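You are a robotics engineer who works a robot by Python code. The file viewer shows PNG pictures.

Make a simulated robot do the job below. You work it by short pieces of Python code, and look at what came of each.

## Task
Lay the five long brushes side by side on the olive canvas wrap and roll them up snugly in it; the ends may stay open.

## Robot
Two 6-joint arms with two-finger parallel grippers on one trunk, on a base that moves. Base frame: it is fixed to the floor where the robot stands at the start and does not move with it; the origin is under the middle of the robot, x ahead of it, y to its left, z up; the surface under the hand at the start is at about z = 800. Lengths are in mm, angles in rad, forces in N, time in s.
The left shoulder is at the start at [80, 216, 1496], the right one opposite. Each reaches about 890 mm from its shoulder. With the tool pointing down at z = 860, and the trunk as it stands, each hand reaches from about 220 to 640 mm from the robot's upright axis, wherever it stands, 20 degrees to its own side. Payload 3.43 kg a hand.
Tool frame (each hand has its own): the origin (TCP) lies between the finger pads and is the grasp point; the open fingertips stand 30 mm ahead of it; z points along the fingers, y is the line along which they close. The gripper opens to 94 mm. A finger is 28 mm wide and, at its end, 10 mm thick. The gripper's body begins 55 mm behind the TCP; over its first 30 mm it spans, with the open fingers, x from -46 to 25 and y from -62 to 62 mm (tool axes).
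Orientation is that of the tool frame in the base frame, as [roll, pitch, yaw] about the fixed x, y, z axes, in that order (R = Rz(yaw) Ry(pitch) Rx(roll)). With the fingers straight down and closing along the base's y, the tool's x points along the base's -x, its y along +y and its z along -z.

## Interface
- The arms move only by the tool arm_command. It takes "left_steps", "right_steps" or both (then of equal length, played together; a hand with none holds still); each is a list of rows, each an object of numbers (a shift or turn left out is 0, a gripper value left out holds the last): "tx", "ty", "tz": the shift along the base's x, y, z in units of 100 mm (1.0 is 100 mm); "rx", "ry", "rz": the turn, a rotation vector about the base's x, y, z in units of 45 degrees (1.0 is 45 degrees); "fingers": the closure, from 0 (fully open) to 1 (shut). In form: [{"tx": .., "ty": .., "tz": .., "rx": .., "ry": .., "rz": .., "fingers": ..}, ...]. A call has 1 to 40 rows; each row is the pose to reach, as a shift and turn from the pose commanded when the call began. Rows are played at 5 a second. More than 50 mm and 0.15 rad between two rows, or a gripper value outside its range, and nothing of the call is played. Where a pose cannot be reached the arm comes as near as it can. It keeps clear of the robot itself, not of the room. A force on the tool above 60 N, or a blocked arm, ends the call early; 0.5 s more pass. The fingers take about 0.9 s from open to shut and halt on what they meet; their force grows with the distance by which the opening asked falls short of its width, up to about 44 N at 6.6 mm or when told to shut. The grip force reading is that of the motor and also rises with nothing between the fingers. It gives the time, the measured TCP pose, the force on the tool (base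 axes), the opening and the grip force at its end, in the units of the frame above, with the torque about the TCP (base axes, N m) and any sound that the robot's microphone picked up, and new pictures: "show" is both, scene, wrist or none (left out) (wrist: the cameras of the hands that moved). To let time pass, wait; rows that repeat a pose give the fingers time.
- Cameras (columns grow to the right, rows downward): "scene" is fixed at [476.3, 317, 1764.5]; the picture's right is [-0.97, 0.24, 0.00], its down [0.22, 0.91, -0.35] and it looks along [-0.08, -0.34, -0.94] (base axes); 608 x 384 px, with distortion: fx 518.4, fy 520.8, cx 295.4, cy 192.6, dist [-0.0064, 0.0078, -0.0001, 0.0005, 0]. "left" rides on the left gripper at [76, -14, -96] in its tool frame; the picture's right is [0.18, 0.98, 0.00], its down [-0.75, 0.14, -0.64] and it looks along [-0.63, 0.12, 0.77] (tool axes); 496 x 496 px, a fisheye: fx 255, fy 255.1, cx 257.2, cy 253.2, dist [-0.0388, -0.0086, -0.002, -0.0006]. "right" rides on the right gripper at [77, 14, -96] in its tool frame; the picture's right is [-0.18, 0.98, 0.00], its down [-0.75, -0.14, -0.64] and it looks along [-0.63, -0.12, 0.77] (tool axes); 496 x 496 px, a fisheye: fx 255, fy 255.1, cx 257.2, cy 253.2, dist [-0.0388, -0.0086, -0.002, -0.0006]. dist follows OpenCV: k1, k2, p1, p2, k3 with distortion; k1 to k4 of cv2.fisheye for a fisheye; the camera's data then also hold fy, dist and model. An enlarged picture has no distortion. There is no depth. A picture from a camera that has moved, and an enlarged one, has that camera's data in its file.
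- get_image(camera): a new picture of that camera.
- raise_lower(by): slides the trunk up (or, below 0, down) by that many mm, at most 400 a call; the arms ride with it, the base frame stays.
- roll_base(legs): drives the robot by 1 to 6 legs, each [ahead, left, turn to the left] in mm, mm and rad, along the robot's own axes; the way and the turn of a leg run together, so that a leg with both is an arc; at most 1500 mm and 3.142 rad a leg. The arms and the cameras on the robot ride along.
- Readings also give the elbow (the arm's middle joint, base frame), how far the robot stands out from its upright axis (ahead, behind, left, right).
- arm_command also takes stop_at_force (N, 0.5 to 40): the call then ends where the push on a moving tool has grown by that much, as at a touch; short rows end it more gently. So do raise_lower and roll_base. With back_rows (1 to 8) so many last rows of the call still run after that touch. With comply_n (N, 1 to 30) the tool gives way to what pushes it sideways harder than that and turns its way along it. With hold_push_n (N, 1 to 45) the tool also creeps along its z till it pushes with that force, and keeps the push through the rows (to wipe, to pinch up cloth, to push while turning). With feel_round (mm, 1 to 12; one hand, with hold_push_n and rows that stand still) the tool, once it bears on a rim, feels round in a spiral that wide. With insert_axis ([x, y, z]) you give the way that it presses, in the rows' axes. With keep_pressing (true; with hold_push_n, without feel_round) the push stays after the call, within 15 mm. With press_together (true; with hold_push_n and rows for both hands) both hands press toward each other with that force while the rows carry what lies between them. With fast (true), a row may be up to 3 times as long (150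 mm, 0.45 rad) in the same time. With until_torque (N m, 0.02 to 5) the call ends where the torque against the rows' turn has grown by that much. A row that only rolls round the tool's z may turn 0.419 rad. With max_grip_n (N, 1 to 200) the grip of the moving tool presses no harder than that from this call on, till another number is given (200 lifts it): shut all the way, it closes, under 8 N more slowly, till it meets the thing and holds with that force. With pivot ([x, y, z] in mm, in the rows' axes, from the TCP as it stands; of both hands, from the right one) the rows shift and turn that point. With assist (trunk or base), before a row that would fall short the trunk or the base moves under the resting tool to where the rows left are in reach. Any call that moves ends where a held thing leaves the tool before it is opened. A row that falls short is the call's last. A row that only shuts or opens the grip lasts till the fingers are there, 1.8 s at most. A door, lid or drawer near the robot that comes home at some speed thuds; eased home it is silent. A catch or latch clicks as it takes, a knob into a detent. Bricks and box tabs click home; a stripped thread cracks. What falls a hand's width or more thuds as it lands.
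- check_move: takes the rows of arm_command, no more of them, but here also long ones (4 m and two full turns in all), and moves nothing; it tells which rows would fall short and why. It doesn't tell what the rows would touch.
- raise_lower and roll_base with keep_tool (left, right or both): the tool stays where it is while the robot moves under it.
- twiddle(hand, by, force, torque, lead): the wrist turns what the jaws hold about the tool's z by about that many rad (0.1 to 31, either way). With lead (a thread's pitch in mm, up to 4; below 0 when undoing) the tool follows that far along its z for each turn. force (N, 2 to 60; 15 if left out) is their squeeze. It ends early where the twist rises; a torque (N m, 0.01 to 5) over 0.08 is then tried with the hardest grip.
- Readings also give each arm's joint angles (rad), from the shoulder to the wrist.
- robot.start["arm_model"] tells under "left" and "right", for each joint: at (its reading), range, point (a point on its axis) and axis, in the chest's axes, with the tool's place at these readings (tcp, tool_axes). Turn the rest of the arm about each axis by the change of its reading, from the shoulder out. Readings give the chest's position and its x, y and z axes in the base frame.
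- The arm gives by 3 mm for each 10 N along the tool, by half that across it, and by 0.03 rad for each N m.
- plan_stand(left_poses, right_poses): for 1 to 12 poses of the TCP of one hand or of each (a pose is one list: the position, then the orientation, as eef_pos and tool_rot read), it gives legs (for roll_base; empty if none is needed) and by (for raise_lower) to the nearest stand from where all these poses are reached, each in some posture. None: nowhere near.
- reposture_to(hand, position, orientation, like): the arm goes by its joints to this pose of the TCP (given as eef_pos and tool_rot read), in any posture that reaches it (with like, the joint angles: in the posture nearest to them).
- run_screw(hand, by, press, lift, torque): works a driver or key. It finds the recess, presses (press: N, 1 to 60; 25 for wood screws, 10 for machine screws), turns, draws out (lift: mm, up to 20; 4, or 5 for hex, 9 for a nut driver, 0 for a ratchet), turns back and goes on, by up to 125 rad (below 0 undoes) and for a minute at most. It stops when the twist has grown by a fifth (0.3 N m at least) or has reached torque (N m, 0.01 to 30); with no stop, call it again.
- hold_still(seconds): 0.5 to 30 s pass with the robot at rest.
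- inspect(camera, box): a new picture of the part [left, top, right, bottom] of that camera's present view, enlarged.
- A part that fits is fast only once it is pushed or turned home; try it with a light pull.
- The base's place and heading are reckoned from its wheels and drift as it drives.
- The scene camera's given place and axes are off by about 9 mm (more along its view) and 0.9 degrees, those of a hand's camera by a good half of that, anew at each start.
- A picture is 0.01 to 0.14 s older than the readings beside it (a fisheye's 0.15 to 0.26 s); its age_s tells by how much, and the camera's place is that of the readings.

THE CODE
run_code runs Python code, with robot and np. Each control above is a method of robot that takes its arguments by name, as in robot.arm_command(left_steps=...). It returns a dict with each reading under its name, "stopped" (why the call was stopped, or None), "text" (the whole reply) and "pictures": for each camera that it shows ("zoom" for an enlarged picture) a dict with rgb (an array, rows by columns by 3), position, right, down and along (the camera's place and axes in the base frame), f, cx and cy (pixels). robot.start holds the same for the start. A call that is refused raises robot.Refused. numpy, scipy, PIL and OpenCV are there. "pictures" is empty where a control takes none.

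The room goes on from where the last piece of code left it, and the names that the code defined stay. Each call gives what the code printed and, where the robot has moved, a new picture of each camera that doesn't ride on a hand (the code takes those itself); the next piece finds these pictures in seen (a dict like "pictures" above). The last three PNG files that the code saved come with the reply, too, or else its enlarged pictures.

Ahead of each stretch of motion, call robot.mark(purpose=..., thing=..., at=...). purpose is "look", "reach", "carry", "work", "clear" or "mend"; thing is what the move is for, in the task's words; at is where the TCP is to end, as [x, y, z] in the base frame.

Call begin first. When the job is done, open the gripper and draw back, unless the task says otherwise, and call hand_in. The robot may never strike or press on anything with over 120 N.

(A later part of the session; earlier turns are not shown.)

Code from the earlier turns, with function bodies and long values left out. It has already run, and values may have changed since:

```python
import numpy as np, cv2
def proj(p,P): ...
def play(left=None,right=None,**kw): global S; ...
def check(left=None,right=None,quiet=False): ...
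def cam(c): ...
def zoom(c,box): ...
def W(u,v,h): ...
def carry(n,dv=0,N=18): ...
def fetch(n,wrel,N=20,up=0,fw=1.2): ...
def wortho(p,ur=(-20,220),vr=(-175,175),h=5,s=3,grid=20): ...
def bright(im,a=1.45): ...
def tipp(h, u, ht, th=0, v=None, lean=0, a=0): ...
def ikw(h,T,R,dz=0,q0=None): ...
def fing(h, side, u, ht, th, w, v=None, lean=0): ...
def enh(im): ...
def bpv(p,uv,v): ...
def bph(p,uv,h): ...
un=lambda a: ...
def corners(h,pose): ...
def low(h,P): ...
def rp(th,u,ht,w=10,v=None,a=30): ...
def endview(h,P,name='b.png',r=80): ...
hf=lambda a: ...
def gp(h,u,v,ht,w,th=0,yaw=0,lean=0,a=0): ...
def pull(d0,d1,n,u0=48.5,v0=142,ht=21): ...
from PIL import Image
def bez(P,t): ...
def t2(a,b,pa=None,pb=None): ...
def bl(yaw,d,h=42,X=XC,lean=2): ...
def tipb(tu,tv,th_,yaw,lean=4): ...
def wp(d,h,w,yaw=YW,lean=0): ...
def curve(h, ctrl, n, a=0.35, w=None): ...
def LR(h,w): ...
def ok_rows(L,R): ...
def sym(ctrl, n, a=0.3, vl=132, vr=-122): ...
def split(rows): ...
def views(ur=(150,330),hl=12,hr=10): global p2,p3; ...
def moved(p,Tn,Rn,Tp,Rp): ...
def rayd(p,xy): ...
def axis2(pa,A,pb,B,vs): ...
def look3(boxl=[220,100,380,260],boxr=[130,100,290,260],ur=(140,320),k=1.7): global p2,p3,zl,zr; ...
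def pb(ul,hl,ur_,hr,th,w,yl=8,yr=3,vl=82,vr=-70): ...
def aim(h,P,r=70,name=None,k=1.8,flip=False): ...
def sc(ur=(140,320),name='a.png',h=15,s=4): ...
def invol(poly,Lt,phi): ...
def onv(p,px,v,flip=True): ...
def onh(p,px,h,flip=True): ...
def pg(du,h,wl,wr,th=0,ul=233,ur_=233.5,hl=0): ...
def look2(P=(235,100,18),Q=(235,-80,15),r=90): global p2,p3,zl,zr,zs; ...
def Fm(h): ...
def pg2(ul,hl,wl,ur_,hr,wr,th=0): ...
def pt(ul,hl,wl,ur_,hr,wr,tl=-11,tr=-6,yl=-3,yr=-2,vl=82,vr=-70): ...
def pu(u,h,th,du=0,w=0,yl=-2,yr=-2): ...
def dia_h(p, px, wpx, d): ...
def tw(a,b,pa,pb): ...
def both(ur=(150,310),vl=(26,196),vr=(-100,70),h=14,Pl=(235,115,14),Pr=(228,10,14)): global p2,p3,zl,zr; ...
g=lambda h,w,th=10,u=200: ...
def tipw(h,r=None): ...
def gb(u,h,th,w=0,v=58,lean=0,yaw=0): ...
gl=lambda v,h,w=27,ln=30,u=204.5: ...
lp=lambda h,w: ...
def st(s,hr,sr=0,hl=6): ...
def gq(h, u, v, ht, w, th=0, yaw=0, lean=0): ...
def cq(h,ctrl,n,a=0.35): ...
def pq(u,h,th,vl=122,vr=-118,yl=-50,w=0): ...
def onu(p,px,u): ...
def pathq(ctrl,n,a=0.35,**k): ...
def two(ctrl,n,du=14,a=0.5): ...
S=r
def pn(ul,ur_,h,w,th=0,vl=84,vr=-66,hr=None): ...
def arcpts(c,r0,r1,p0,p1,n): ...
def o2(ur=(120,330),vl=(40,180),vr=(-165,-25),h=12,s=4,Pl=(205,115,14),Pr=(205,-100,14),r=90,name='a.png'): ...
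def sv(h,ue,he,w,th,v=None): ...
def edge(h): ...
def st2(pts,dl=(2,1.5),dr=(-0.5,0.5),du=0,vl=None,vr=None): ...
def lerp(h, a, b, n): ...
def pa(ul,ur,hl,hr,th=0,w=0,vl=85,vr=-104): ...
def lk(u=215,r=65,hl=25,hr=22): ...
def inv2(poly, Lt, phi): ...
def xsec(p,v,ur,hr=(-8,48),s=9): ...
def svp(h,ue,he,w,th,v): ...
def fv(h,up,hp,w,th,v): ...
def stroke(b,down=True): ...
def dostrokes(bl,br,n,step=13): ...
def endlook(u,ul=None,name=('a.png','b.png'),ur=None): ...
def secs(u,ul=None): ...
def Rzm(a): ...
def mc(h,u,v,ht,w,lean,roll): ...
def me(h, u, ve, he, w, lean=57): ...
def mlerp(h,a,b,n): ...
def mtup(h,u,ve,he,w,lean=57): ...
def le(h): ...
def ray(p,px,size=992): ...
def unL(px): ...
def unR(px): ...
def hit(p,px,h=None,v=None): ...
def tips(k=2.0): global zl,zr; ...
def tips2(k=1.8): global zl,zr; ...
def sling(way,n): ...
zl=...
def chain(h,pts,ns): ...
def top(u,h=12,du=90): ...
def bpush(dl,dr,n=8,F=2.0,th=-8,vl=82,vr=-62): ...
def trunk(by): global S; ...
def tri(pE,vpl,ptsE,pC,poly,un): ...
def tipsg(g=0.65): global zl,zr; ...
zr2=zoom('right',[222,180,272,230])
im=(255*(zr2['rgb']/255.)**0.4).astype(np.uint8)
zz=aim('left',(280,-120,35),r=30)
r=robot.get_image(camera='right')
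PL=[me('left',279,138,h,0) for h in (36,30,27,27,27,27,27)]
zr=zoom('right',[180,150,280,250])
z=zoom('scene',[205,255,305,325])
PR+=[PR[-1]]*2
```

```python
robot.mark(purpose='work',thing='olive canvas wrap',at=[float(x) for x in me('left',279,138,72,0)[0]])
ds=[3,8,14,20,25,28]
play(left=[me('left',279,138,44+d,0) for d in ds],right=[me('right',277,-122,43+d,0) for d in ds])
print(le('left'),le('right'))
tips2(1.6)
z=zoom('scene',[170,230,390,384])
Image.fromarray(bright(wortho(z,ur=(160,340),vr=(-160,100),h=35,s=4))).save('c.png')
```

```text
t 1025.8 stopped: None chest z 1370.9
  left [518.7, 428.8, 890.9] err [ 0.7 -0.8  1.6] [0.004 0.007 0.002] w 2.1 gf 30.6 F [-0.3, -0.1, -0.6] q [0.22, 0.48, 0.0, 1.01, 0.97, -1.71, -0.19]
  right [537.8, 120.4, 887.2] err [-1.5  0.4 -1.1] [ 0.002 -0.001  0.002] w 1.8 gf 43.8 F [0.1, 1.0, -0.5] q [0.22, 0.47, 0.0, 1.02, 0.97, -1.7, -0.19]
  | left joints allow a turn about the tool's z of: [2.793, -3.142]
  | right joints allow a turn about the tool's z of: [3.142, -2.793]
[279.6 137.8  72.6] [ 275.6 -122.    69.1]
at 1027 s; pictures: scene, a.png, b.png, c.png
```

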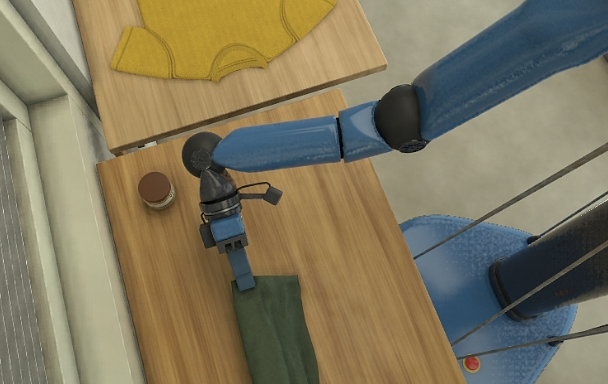

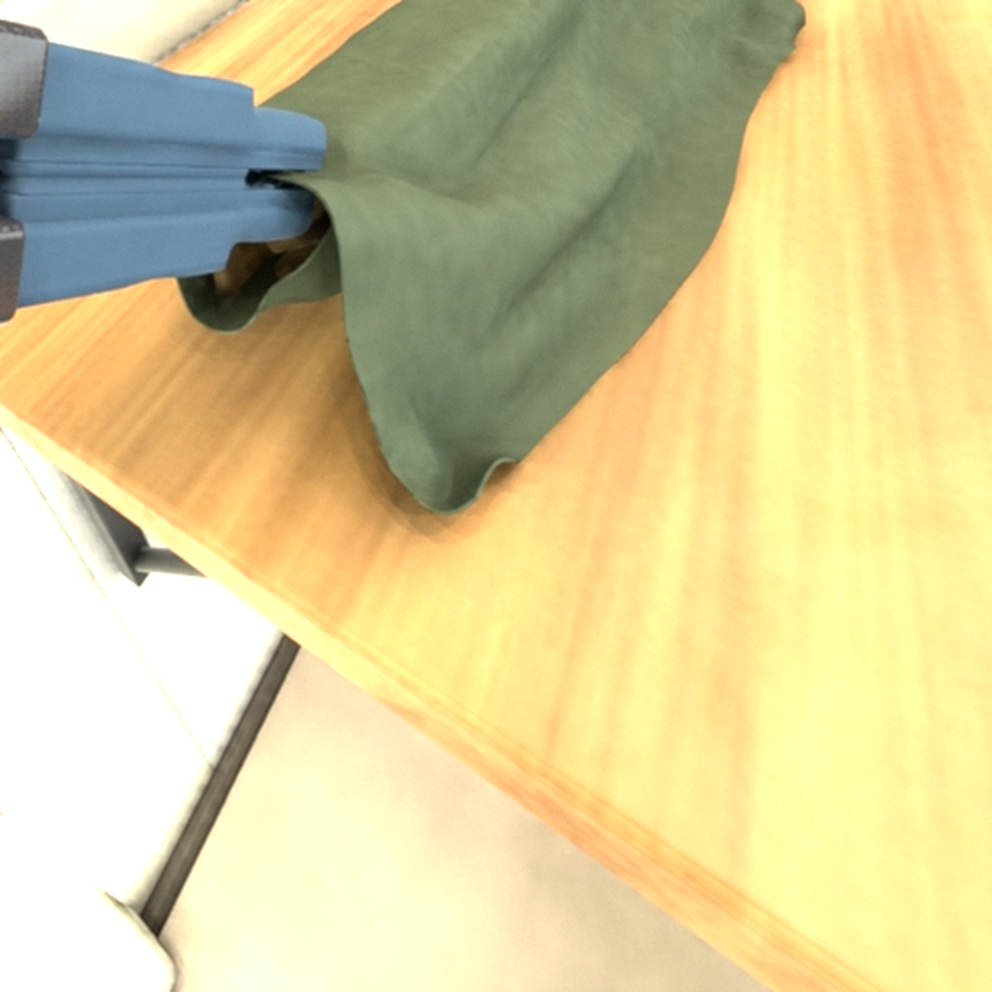

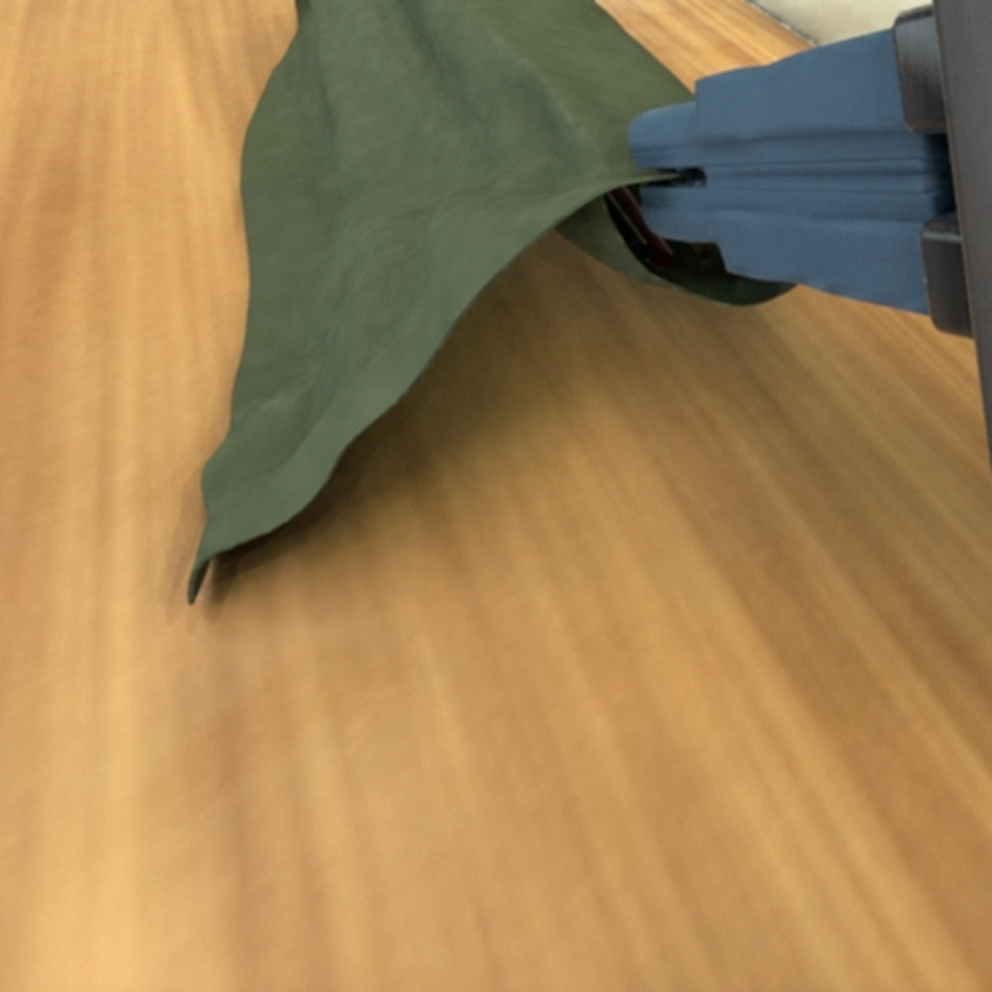

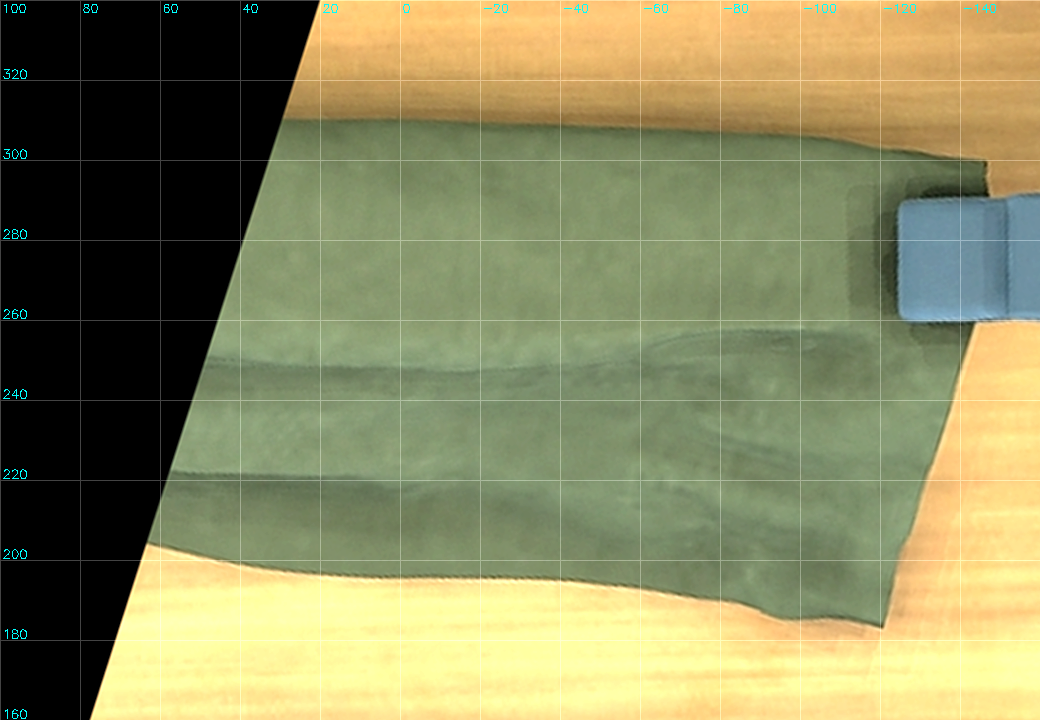

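```python
n=12; ts=[(i/n-np.sin(2*np.pi*i/n)/(2*np.pi)*0.7) for i in range(1,n+1)]
PL=[mc('left',279+21*t,138,72+76*t,0,57,90+40*t) for t in ts]
PR=[mc('right',277+23*t,-122,71+77*t,0,57,90+40*t) for t in ts]
robot.mark(purpose='work',thing='olive canvas wrap',at=[float(x) for x in PL[-1][0]])
def wide(k=1.4):
    global zl,zr
    zl=zoom('left',[130,20,460,350]); zr=zoom('right',[55,20,385,350])
    Image.fromarray(np.rot90(bright(zl['rgb'],k),-1).copy()).resize((992,992),Image.LANCZOS).rotate(-0).save('a.png')
    Image.fromarray(np.rot90(bright(zr['rgb'],k),1).copy()).resize((992,992),Image.LANCZOS).save('b.png')
if check(left=PL,right=PR):
    play(left=PL,right=PR)
    print(tipw('left'),tipw('right'))
    wide()
    z=zoom('scene',[150,230,370,384])
    Image.fromarray(bright(wortho(z,ur=(200,380),vr=(-160,100),h=115,s=4))).save('c.png')
```

```text
check 12 [(11.0, 0.097), (11.2, 0.097)] every row is in reach
t 1030.1 stopped: None chest z 1370.9
  left [539.8, 429.6, 967.5] err [ 0.9 -1.6  2.2] [0.001 0.006 0.001] w 2.1 gf 30.8 F [0.5, -3.0, -1.2] q [0.21, 0.53, 0.0, 1.17, 1.0, -1.82, 0.69]
  right [562.4, 123.0, 965.7] err [0.2 1.3 0.4] [ 0.006 -0.003 -0.   ] w 1.8 gf 44.0 F [-0.7, 3.4, -0.7] q [0.21, 0.52, 0.0, 1.17, 1.01, -1.81, 0.68]
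  | left joints allow a turn about the tool's z of: [3.665, -2.269]
  | right joints allow a turn about the tool's z of: [2.269, -3.665]
[300.7 136.4 150.1] [ 300.4 -120.7  148.5]
at 1030 s; pictures: scene, a.png, b.png, c.png
```

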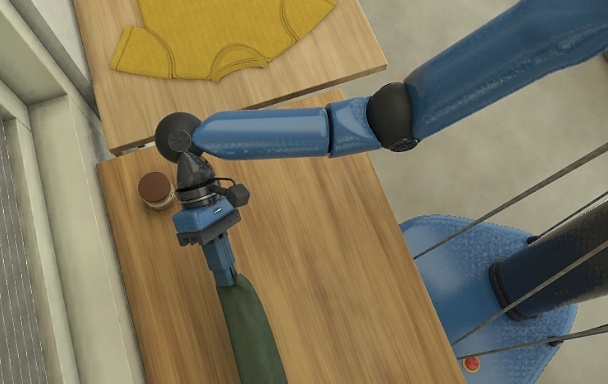

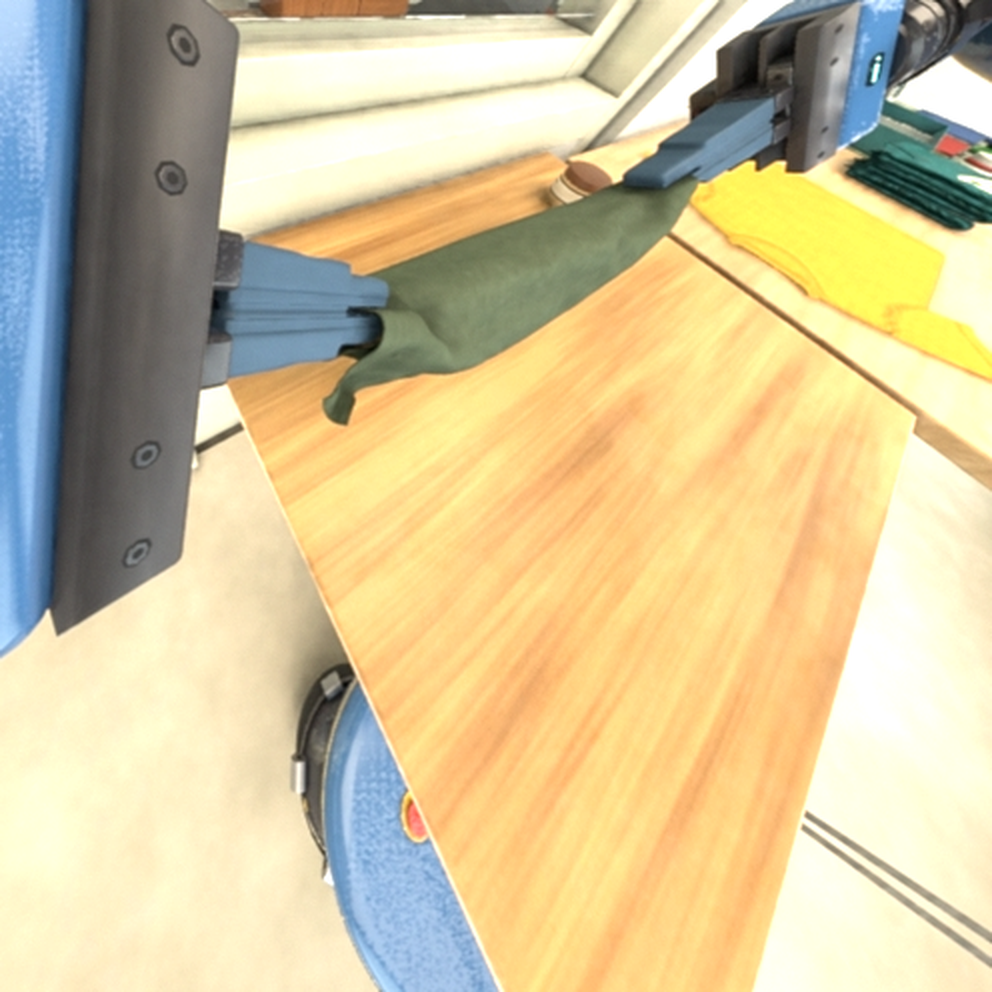

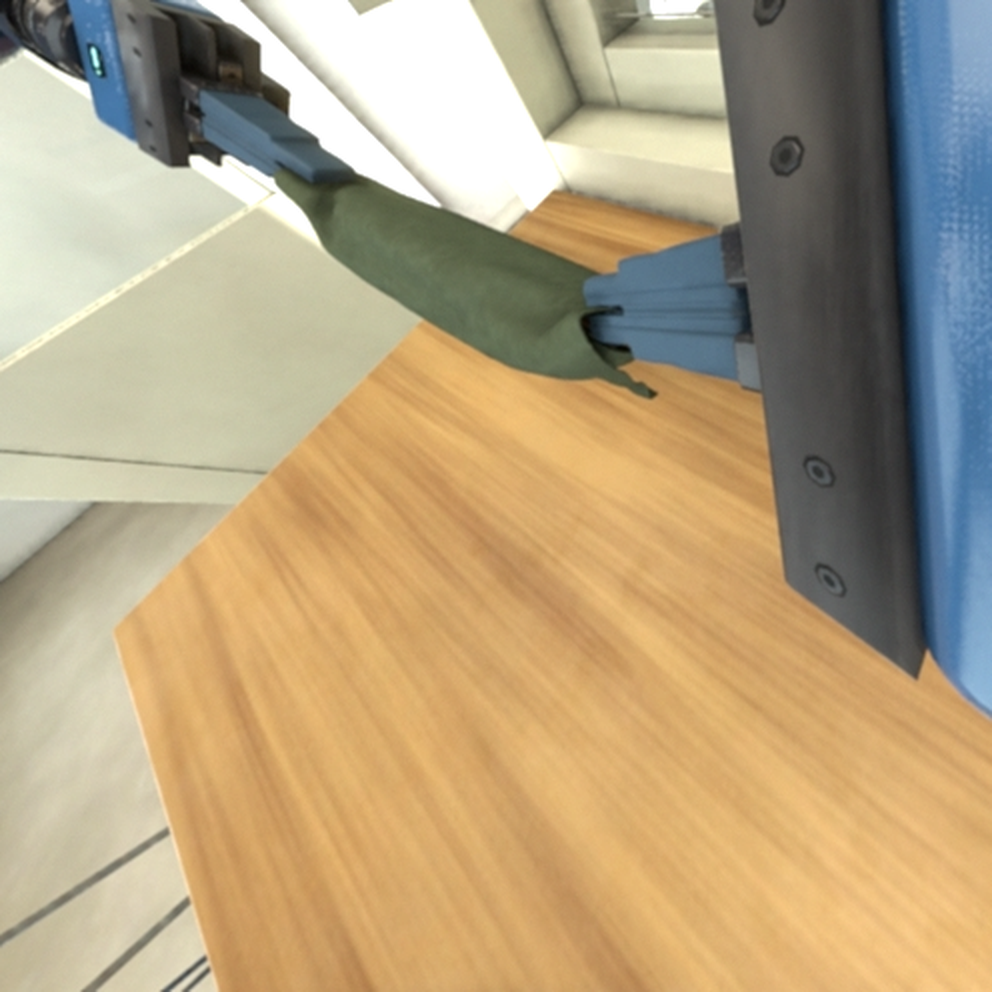

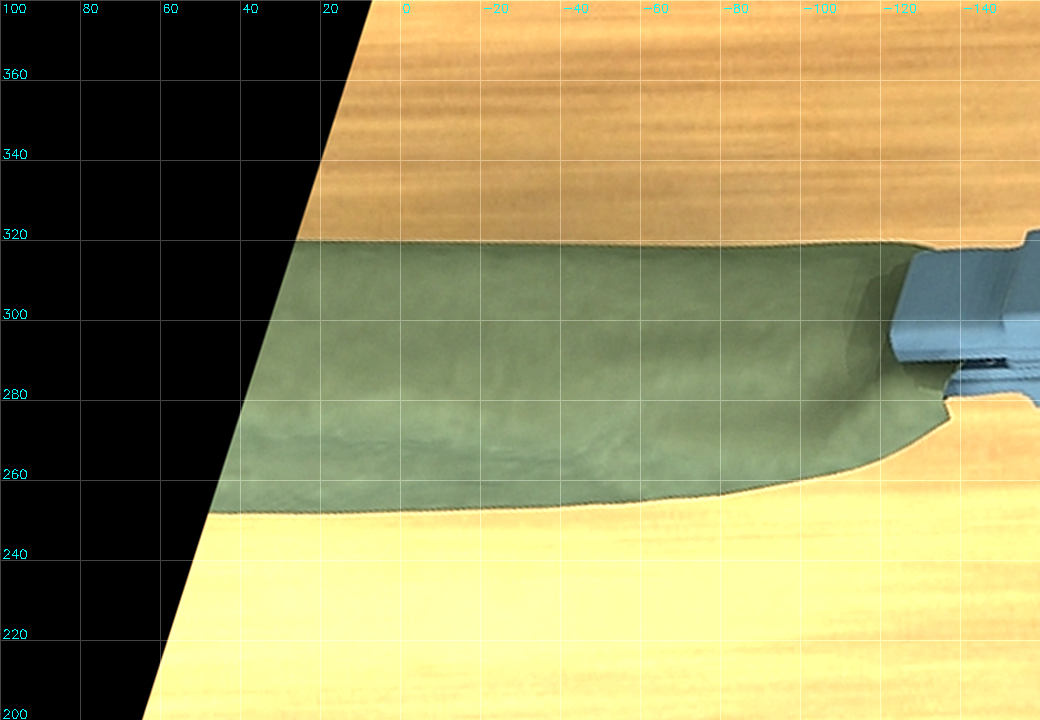

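```python
Q=sling([(300,148),(299,128),(285,106),(258,88),(228,74),(200,64)],20)
PL=[mc('left',u,138-2*min(1,(i+1)/3),h,0,57,130) for i,(u,h) in enumerate(Q)]; PR=[mc('right',u,-122+2*min(1,(i+1)/3),h,0,57,130) for i,(u,h) in enumerate(Q)]
print(low('left',PL)[-1],low('right',PR)[-1])
robot.mark(purpose='work',thing='olive canvas wrap',at=[float(x) for x in PL[-1][0]])
def mid(u,k=1.6):
    global zl,zr
    zl=zoom('left',[200,90,400,290]); zr=zoom('right',[115,80,315,280])
    Image.fromarray(np.rot90(bright(zl['rgb'],k),-1).copy()).resize((992,992),Image.LANCZOS).save('a.png')
    Image.fromarray(np.rot90(bright(zr['rgb'],k),1).copy()).resize((992,992),Image.LANCZOS).save('b.png')
    x=int(np.clip(proj(cam('scene'),W(u,-20,20))[0]-110,0,388))
    z=zoom('scene',[x,230,x+220,384])
    Image.fromarray(bright(wortho(z,ur=(u-70,u+90),vr=(-160,110),h=22,s=4))).save('c.png')
if check(left=PL,right=PR):
    play(left=PL,right=PR)
    print(tipw('left'),tipw('right'))
    mid(200)
```

```text
45.7 45.7
check 20 [(12.0, 0.0), (12.0, 0.0)] every row is in reach
t 1034.9 stopped: None chest z 1370.9
  left [439.7, 421.1, 884.5] err [ 0.3 -0.6  3.2] [ 0.003  0.003 -0.002] w 2.1 gf 30.3 F [0.3, -0.4, -0.7] q [0.26, 0.23, 0.0, 1.36, 0.98, -1.8, 0.57]
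  right [462.2, 116.4, 881.7] err [-0.1  0.2  0.4] [ 0.005 -0.004 -0.001] w 1.8 gf 44.2 F [0.3, 1.1, -0.4] q [0.25, 0.22, 0.0, 1.36, 0.99, -1.78, 0.57]
  | left joints allow a turn about the tool's z of: [3.491, -2.443]
  | right joints allow a turn about the tool's z of: [2.443, -3.491]
[200.2 135.4  67.1] [ 200.  -119.8   64.5]
at 1035 s; pictures: scene, a.png, b.png, c.png
```

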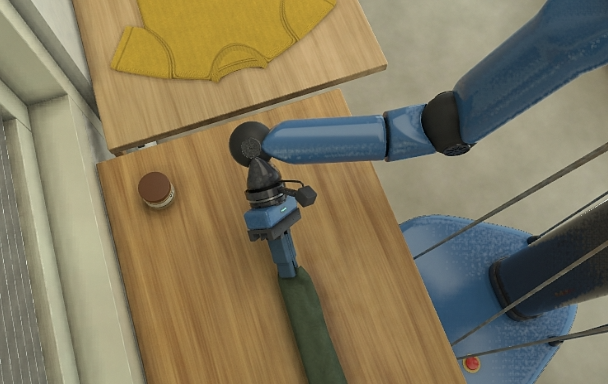

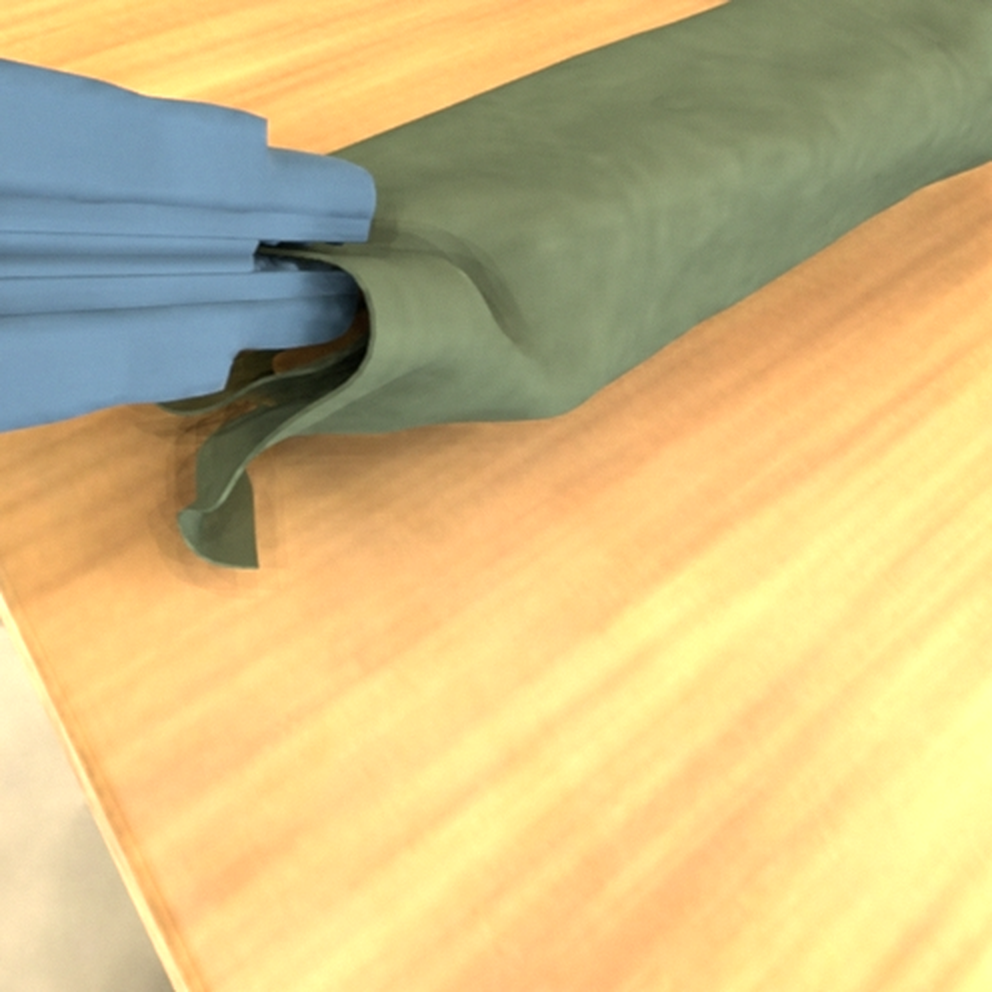

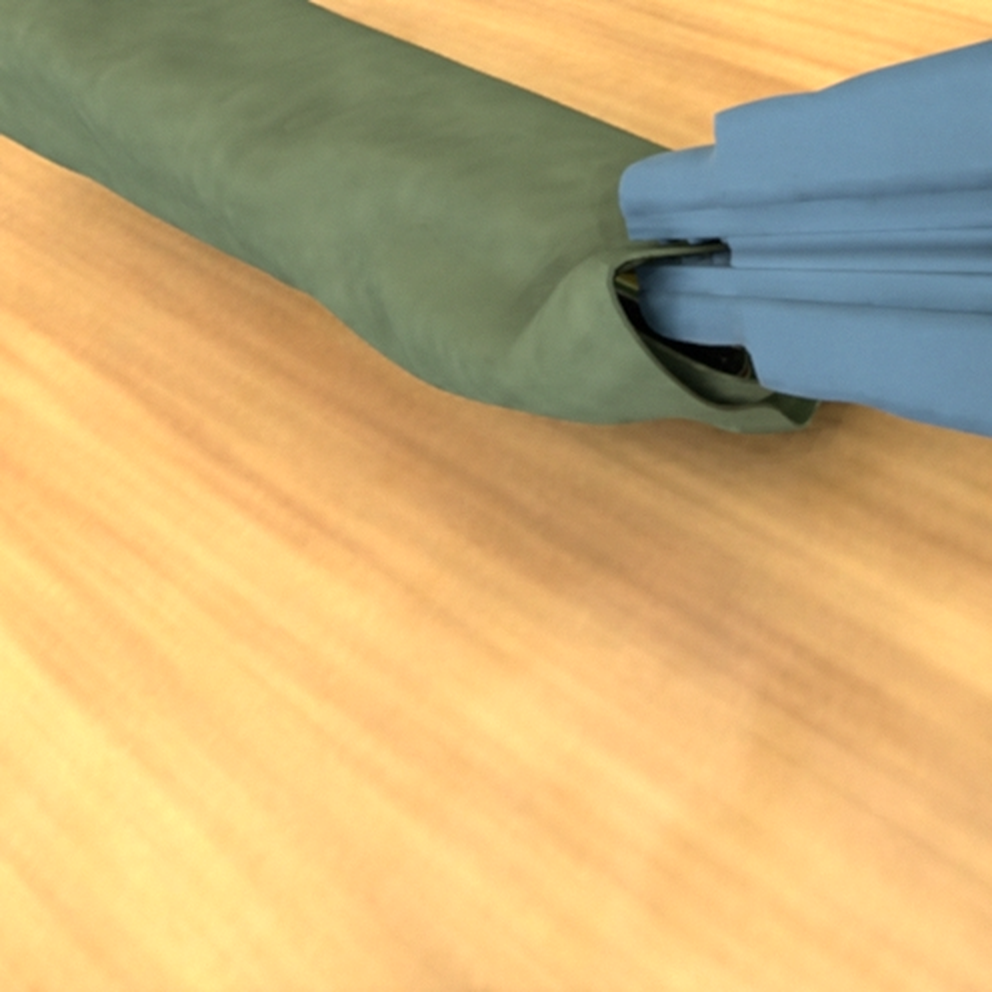

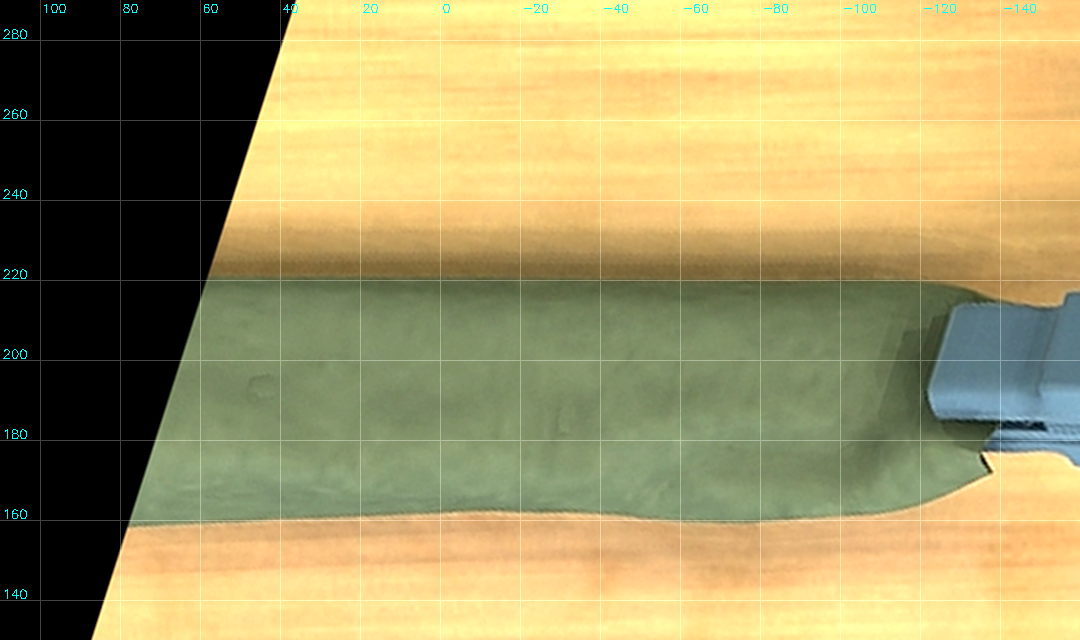

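```python
Q=sling([(200,64),(185,58),(166,53),(146,49)],12)
PL=[mc('left',u,136,h-2*min(1,(i+1)/4),0,57,130) for i,(u,h) in enumerate(Q)]; PR=[mc('right',u,-120,h,0,57,130) for i,(u,h) in enumerate(Q)]
print(low('left',PL)[-1],low('right',PR)[-1])
robot.mark(purpose='work',thing='olive canvas wrap',at=[float(x) for x in PL[-1][0]])
if check(left=PL,right=PR):
    play(left=PL,right=PR)
    print(tipw('left'),tipw('right'))
    mid(146)
```

```text
28.7 30.7
check 12 [(7.8, 0.0), (7.8, 0.0)] every row is in reach
t 1037.8 stopped: None chest z 1370.9
  left [386.1, 416.5, 865.9] err [ 0.6 -1.2  1.6] [ 0.003  0.003 -0.002] w 2.1 gf 31.0 F [0.6, -0.9, 0.0] q [0.29, 0.08, 0.0, 1.5, 0.97, -1.82, 0.54]
  right [408.2, 111.5, 866.7] err [-0.3 -0.7  0.4] [ 0.005 -0.004 -0.001] w 1.8 gf 43.9 F [-0.8, 0.9, -0.6] q [0.29, 0.08, 0.0, 1.5, 0.98, -1.81, 0.54]
  | left joints allow a turn about the tool's z of: [3.491, -2.443]
  | right joints allow a turn about the tool's z of: [2.443, -3.491]
[146.4 134.9  48.5] [ 145.8 -120.6   49.5]
at 1038 s; pictures: scene, a.png, b.png, c.png
```

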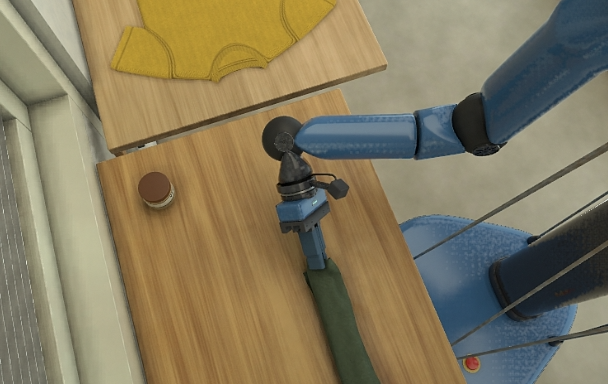

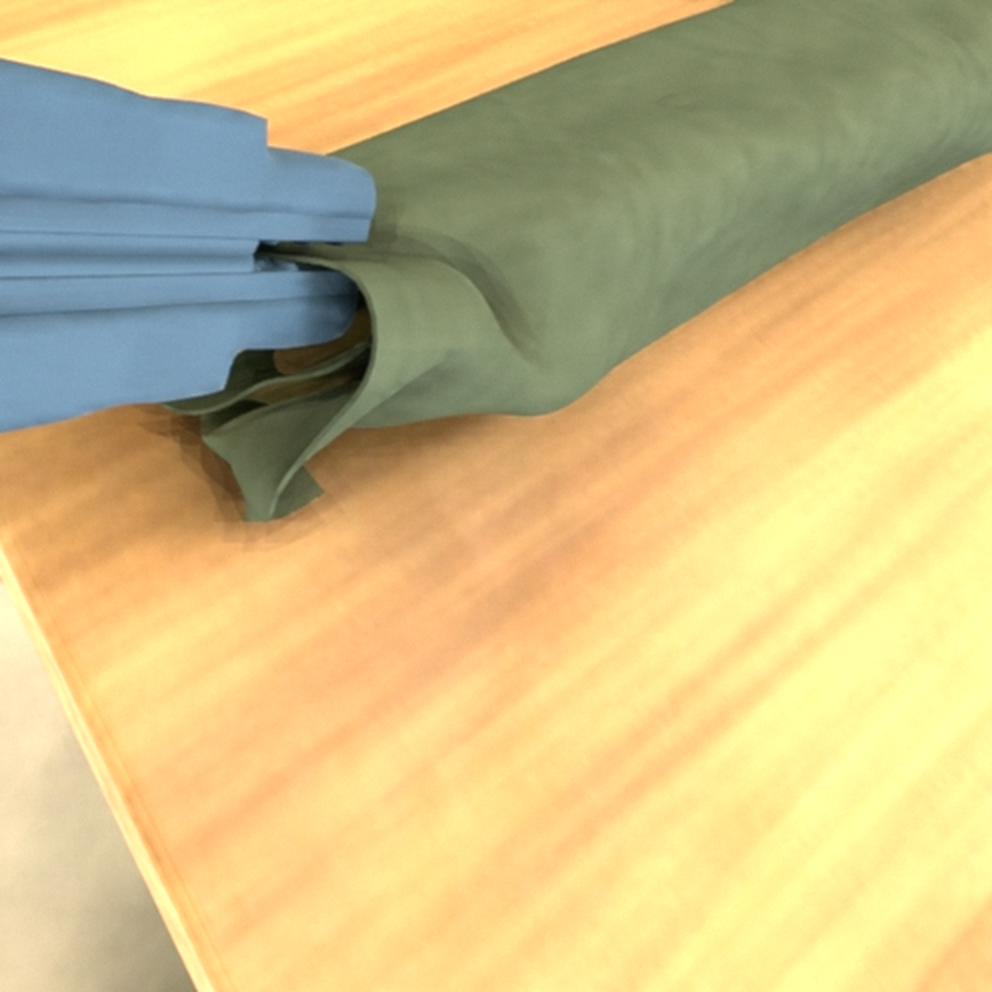

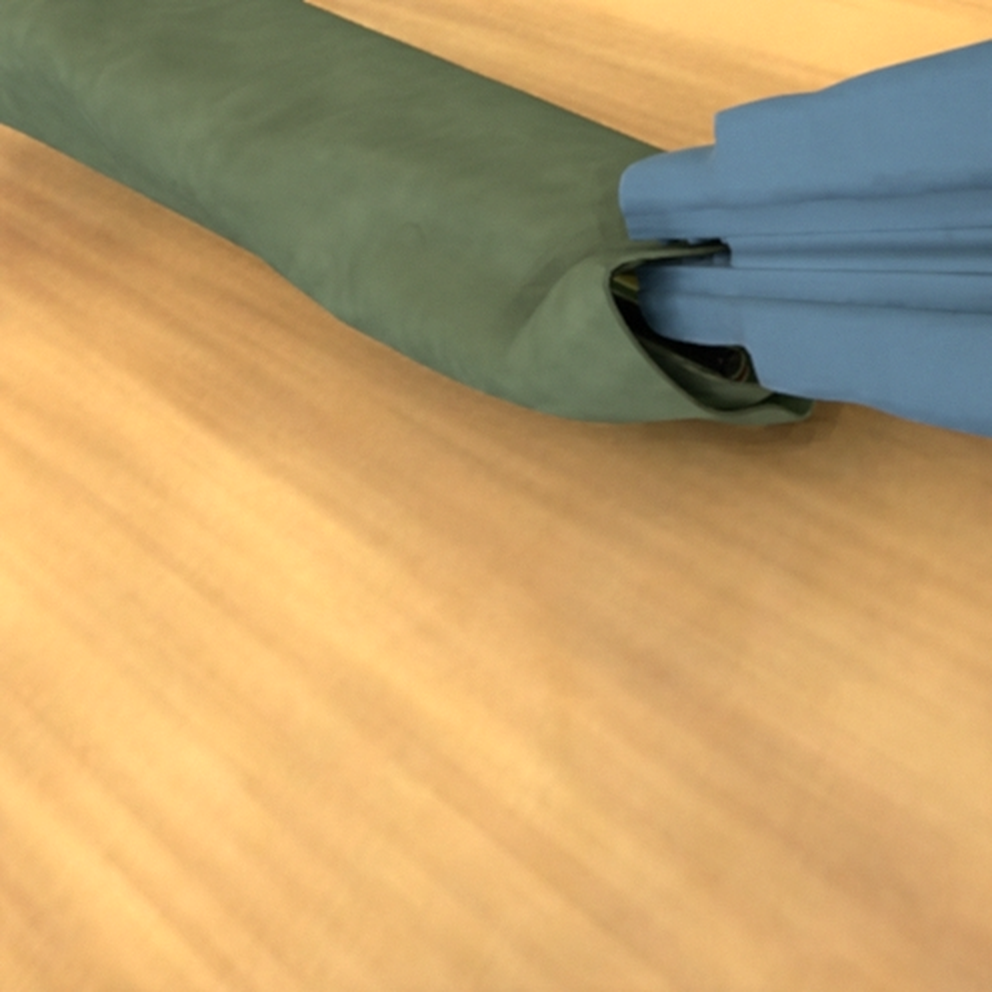

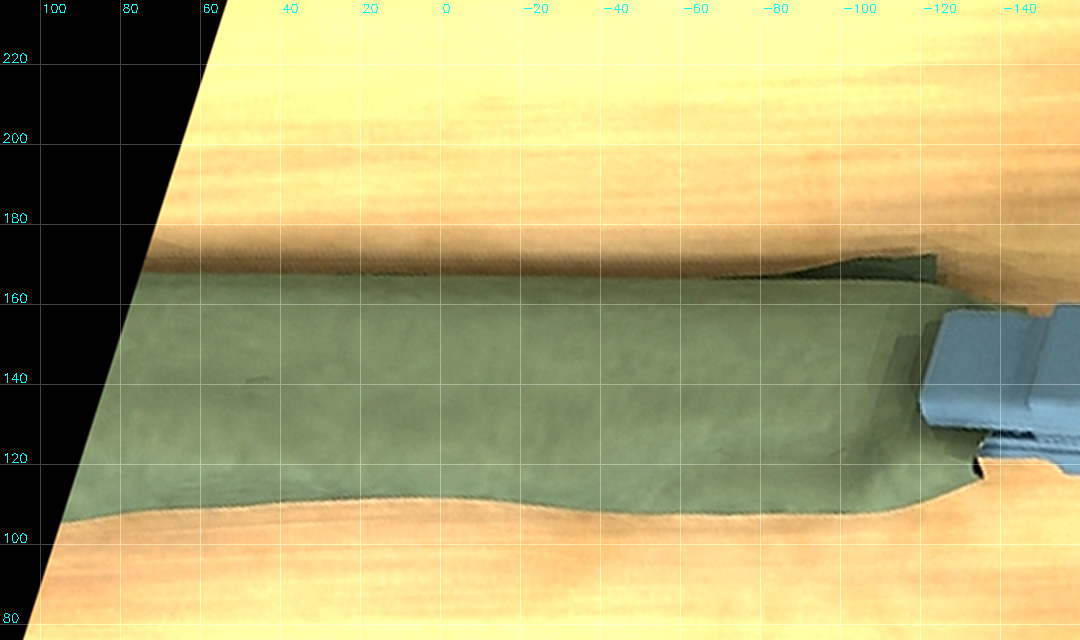

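```python
Q=sling([(146,49),(140,45),(130,43),(120,42)],8)
PL=[mc('left',u,136,h-2,0,57,130) for i,(u,h) in enumerate(Q)]; PR=[mc('right',u,-120,h,0,57,130) for i,(u,h) in enumerate(Q)]
print(low('left',PL)[-1],low('right',PR)[-1])
robot.mark(purpose='work',thing='olive canvas wrap',at=[float(x) for x in PL[-1][0]])
if check(left=PL,right=PR):
    play(left=PL,right=PR)
    print(tipw('left'),tipw('right'))
    mid(120)
```

```text
21.7 23.7
check 8 [(5.7, 0.0), (5.7, 0.0)] every row is in reach
t 1040.0 stopped: None chest z 1370.9
  left [359.8, 416.3, 859.0] err [0.2 0.6 1.7] [ 0.003  0.003 -0.002] w 2.1 gf 30.9 F [0.3, -1.4, -0.6] q [0.32, 0.02, 0.0, 1.55, 0.97, -1.83, 0.52]
  right [382.3, 110.0, 860.1] err [-0.2 -0.2  0.8] [ 0.005 -0.002  0.001] w 1.8 gf 43.9 F [0.1, 0.7, 0.2] q [0.3, 0.0, 0.0, 1.56, 0.98, -1.82, 0.52]
  | left joints allow a turn about the tool's z of: [3.491, -2.443]
  | right joints allow a turn about the tool's z of: [2.443, -3.491]
[120.2 136.6  41.6] [ 119.7 -120.1   42.9]
at 1040 s; pictures: scene, a.png, b.png, c.png
```

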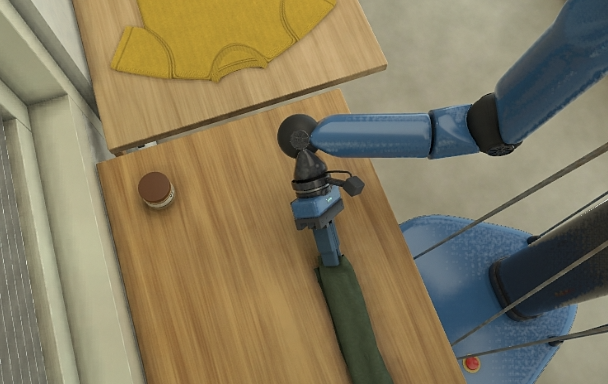

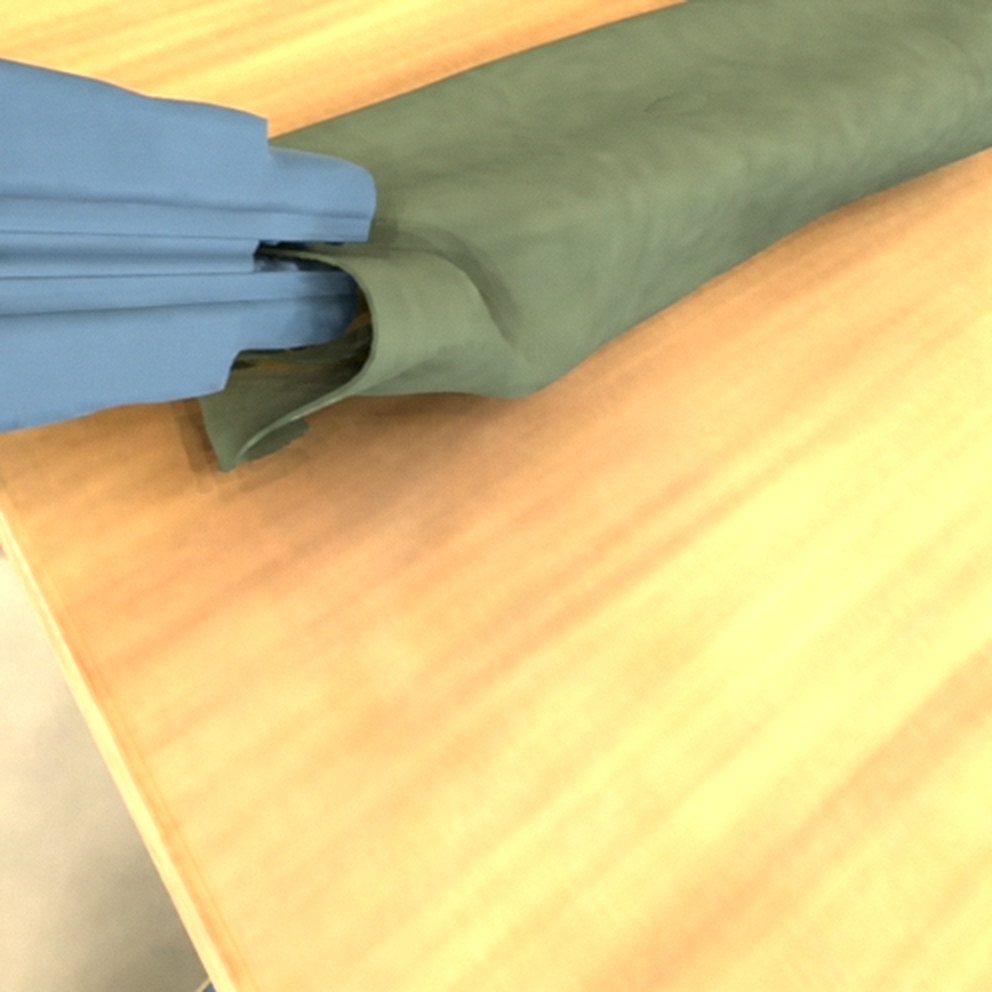

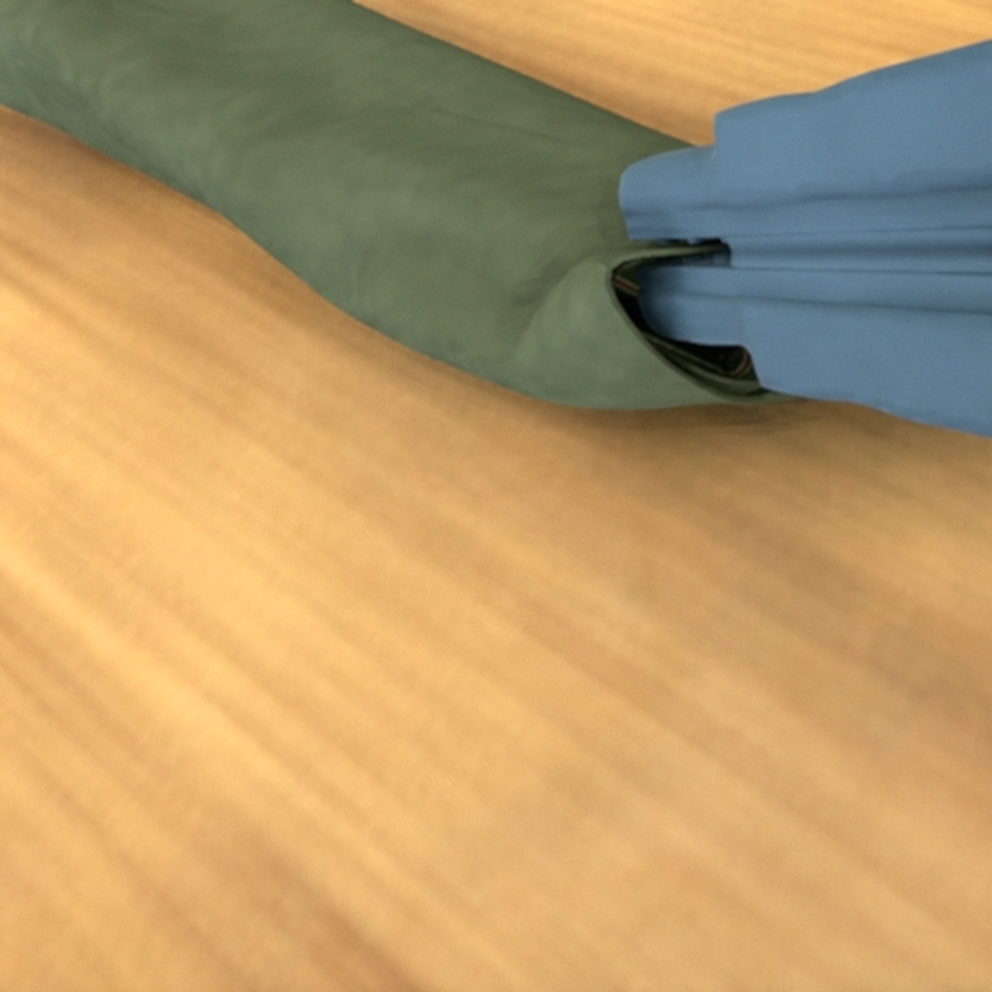

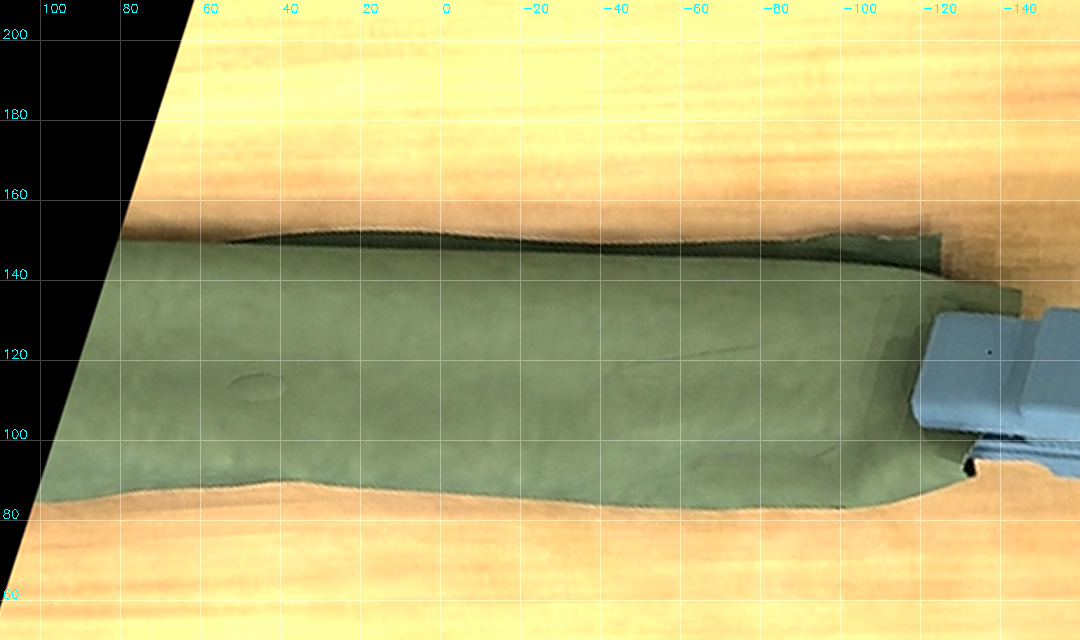

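```python
n=7; ts=[(i/n-np.sin(2*np.pi*i/n)/(2*np.pi)*0.6) for i in range(1,n+1)]
PL=[mc('left',120+14*t,136+1.5*t,40-6*t,0,57,130-40*t) for t in ts]; PR=[mc('right',120+15*t,-120-1*t,42-9*t,0,57,130-40*t) for t in ts]
print(low('left',PL),low('right',PR))
robot.mark(purpose='work',thing='olive canvas wrap',at=[float(x) for x in PL[-1][0]])
if check(left=PL,right=PR):
    play(left=PL,right=PR)
    print(le('left'),le('right'))
    mid(130)
```

```text
[21.1, 20.6, 20.7, 22.2, 24.7, 26.9, 27.5] [22.9, 22.0, 21.5, 22.4, 24.3, 26.1, 26.5]
check 7 [(3.5, 0.158), (4.0, 0.158)] every row is in reach
at 1040 s; pictures: scene
```

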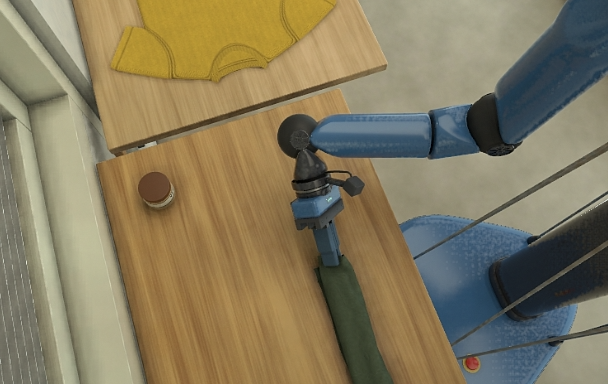

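```python
n=9; ts=[(i/n-np.sin(2*np.pi*i/n)/(2*np.pi)*0.6) for i in range(1,n+1)]
PL=[mc('left',120+14*t,136+1.5*t,40-6*t,0,57,130-40*t) for t in ts]; PR=[mc('right',120+15*t,-120-1*t,42-9*t,0,57,130-40*t) for t in ts]
if check(left=PL,right=PR):
    play(left=PL,right=PR)
    print(le('left'),le('right'))
    mid(130)
```

```text
check 9 [(2.7, 0.123), (3.1, 0.123)] every row is in reach
t 1042.3 stopped: None chest z 1370.9
  left [373.5, 418.3, 853.8] err [0.1 0.1 2.5] [-0.     0.007  0.002] w 2.1 gf 30.4 F [0.2, 0.0, 0.7] q [0.31, 0.06, 0.0, 1.48, 0.97, -1.81, -0.19]
  right [398.7, 109.6, 850.6] err [ 1.1 -0.8  0.3] [-0.     0.002  0.003] w 1.8 gf 43.5 F [-0.5, 0.2, 0.2] q [0.29, 0.06, 0.0, 1.48, 0.97, -1.8, -0.19]
  | left joints allow a turn about the tool's z of: [2.793, -3.142]
  | right joints allow a turn about the tool's z of: [3.142, -2.793]
[134.  138.1  35.6] [ 136.  -122.3   32.5]
at 1043 s; pictures: scene, a.png, b.png, c.png
```

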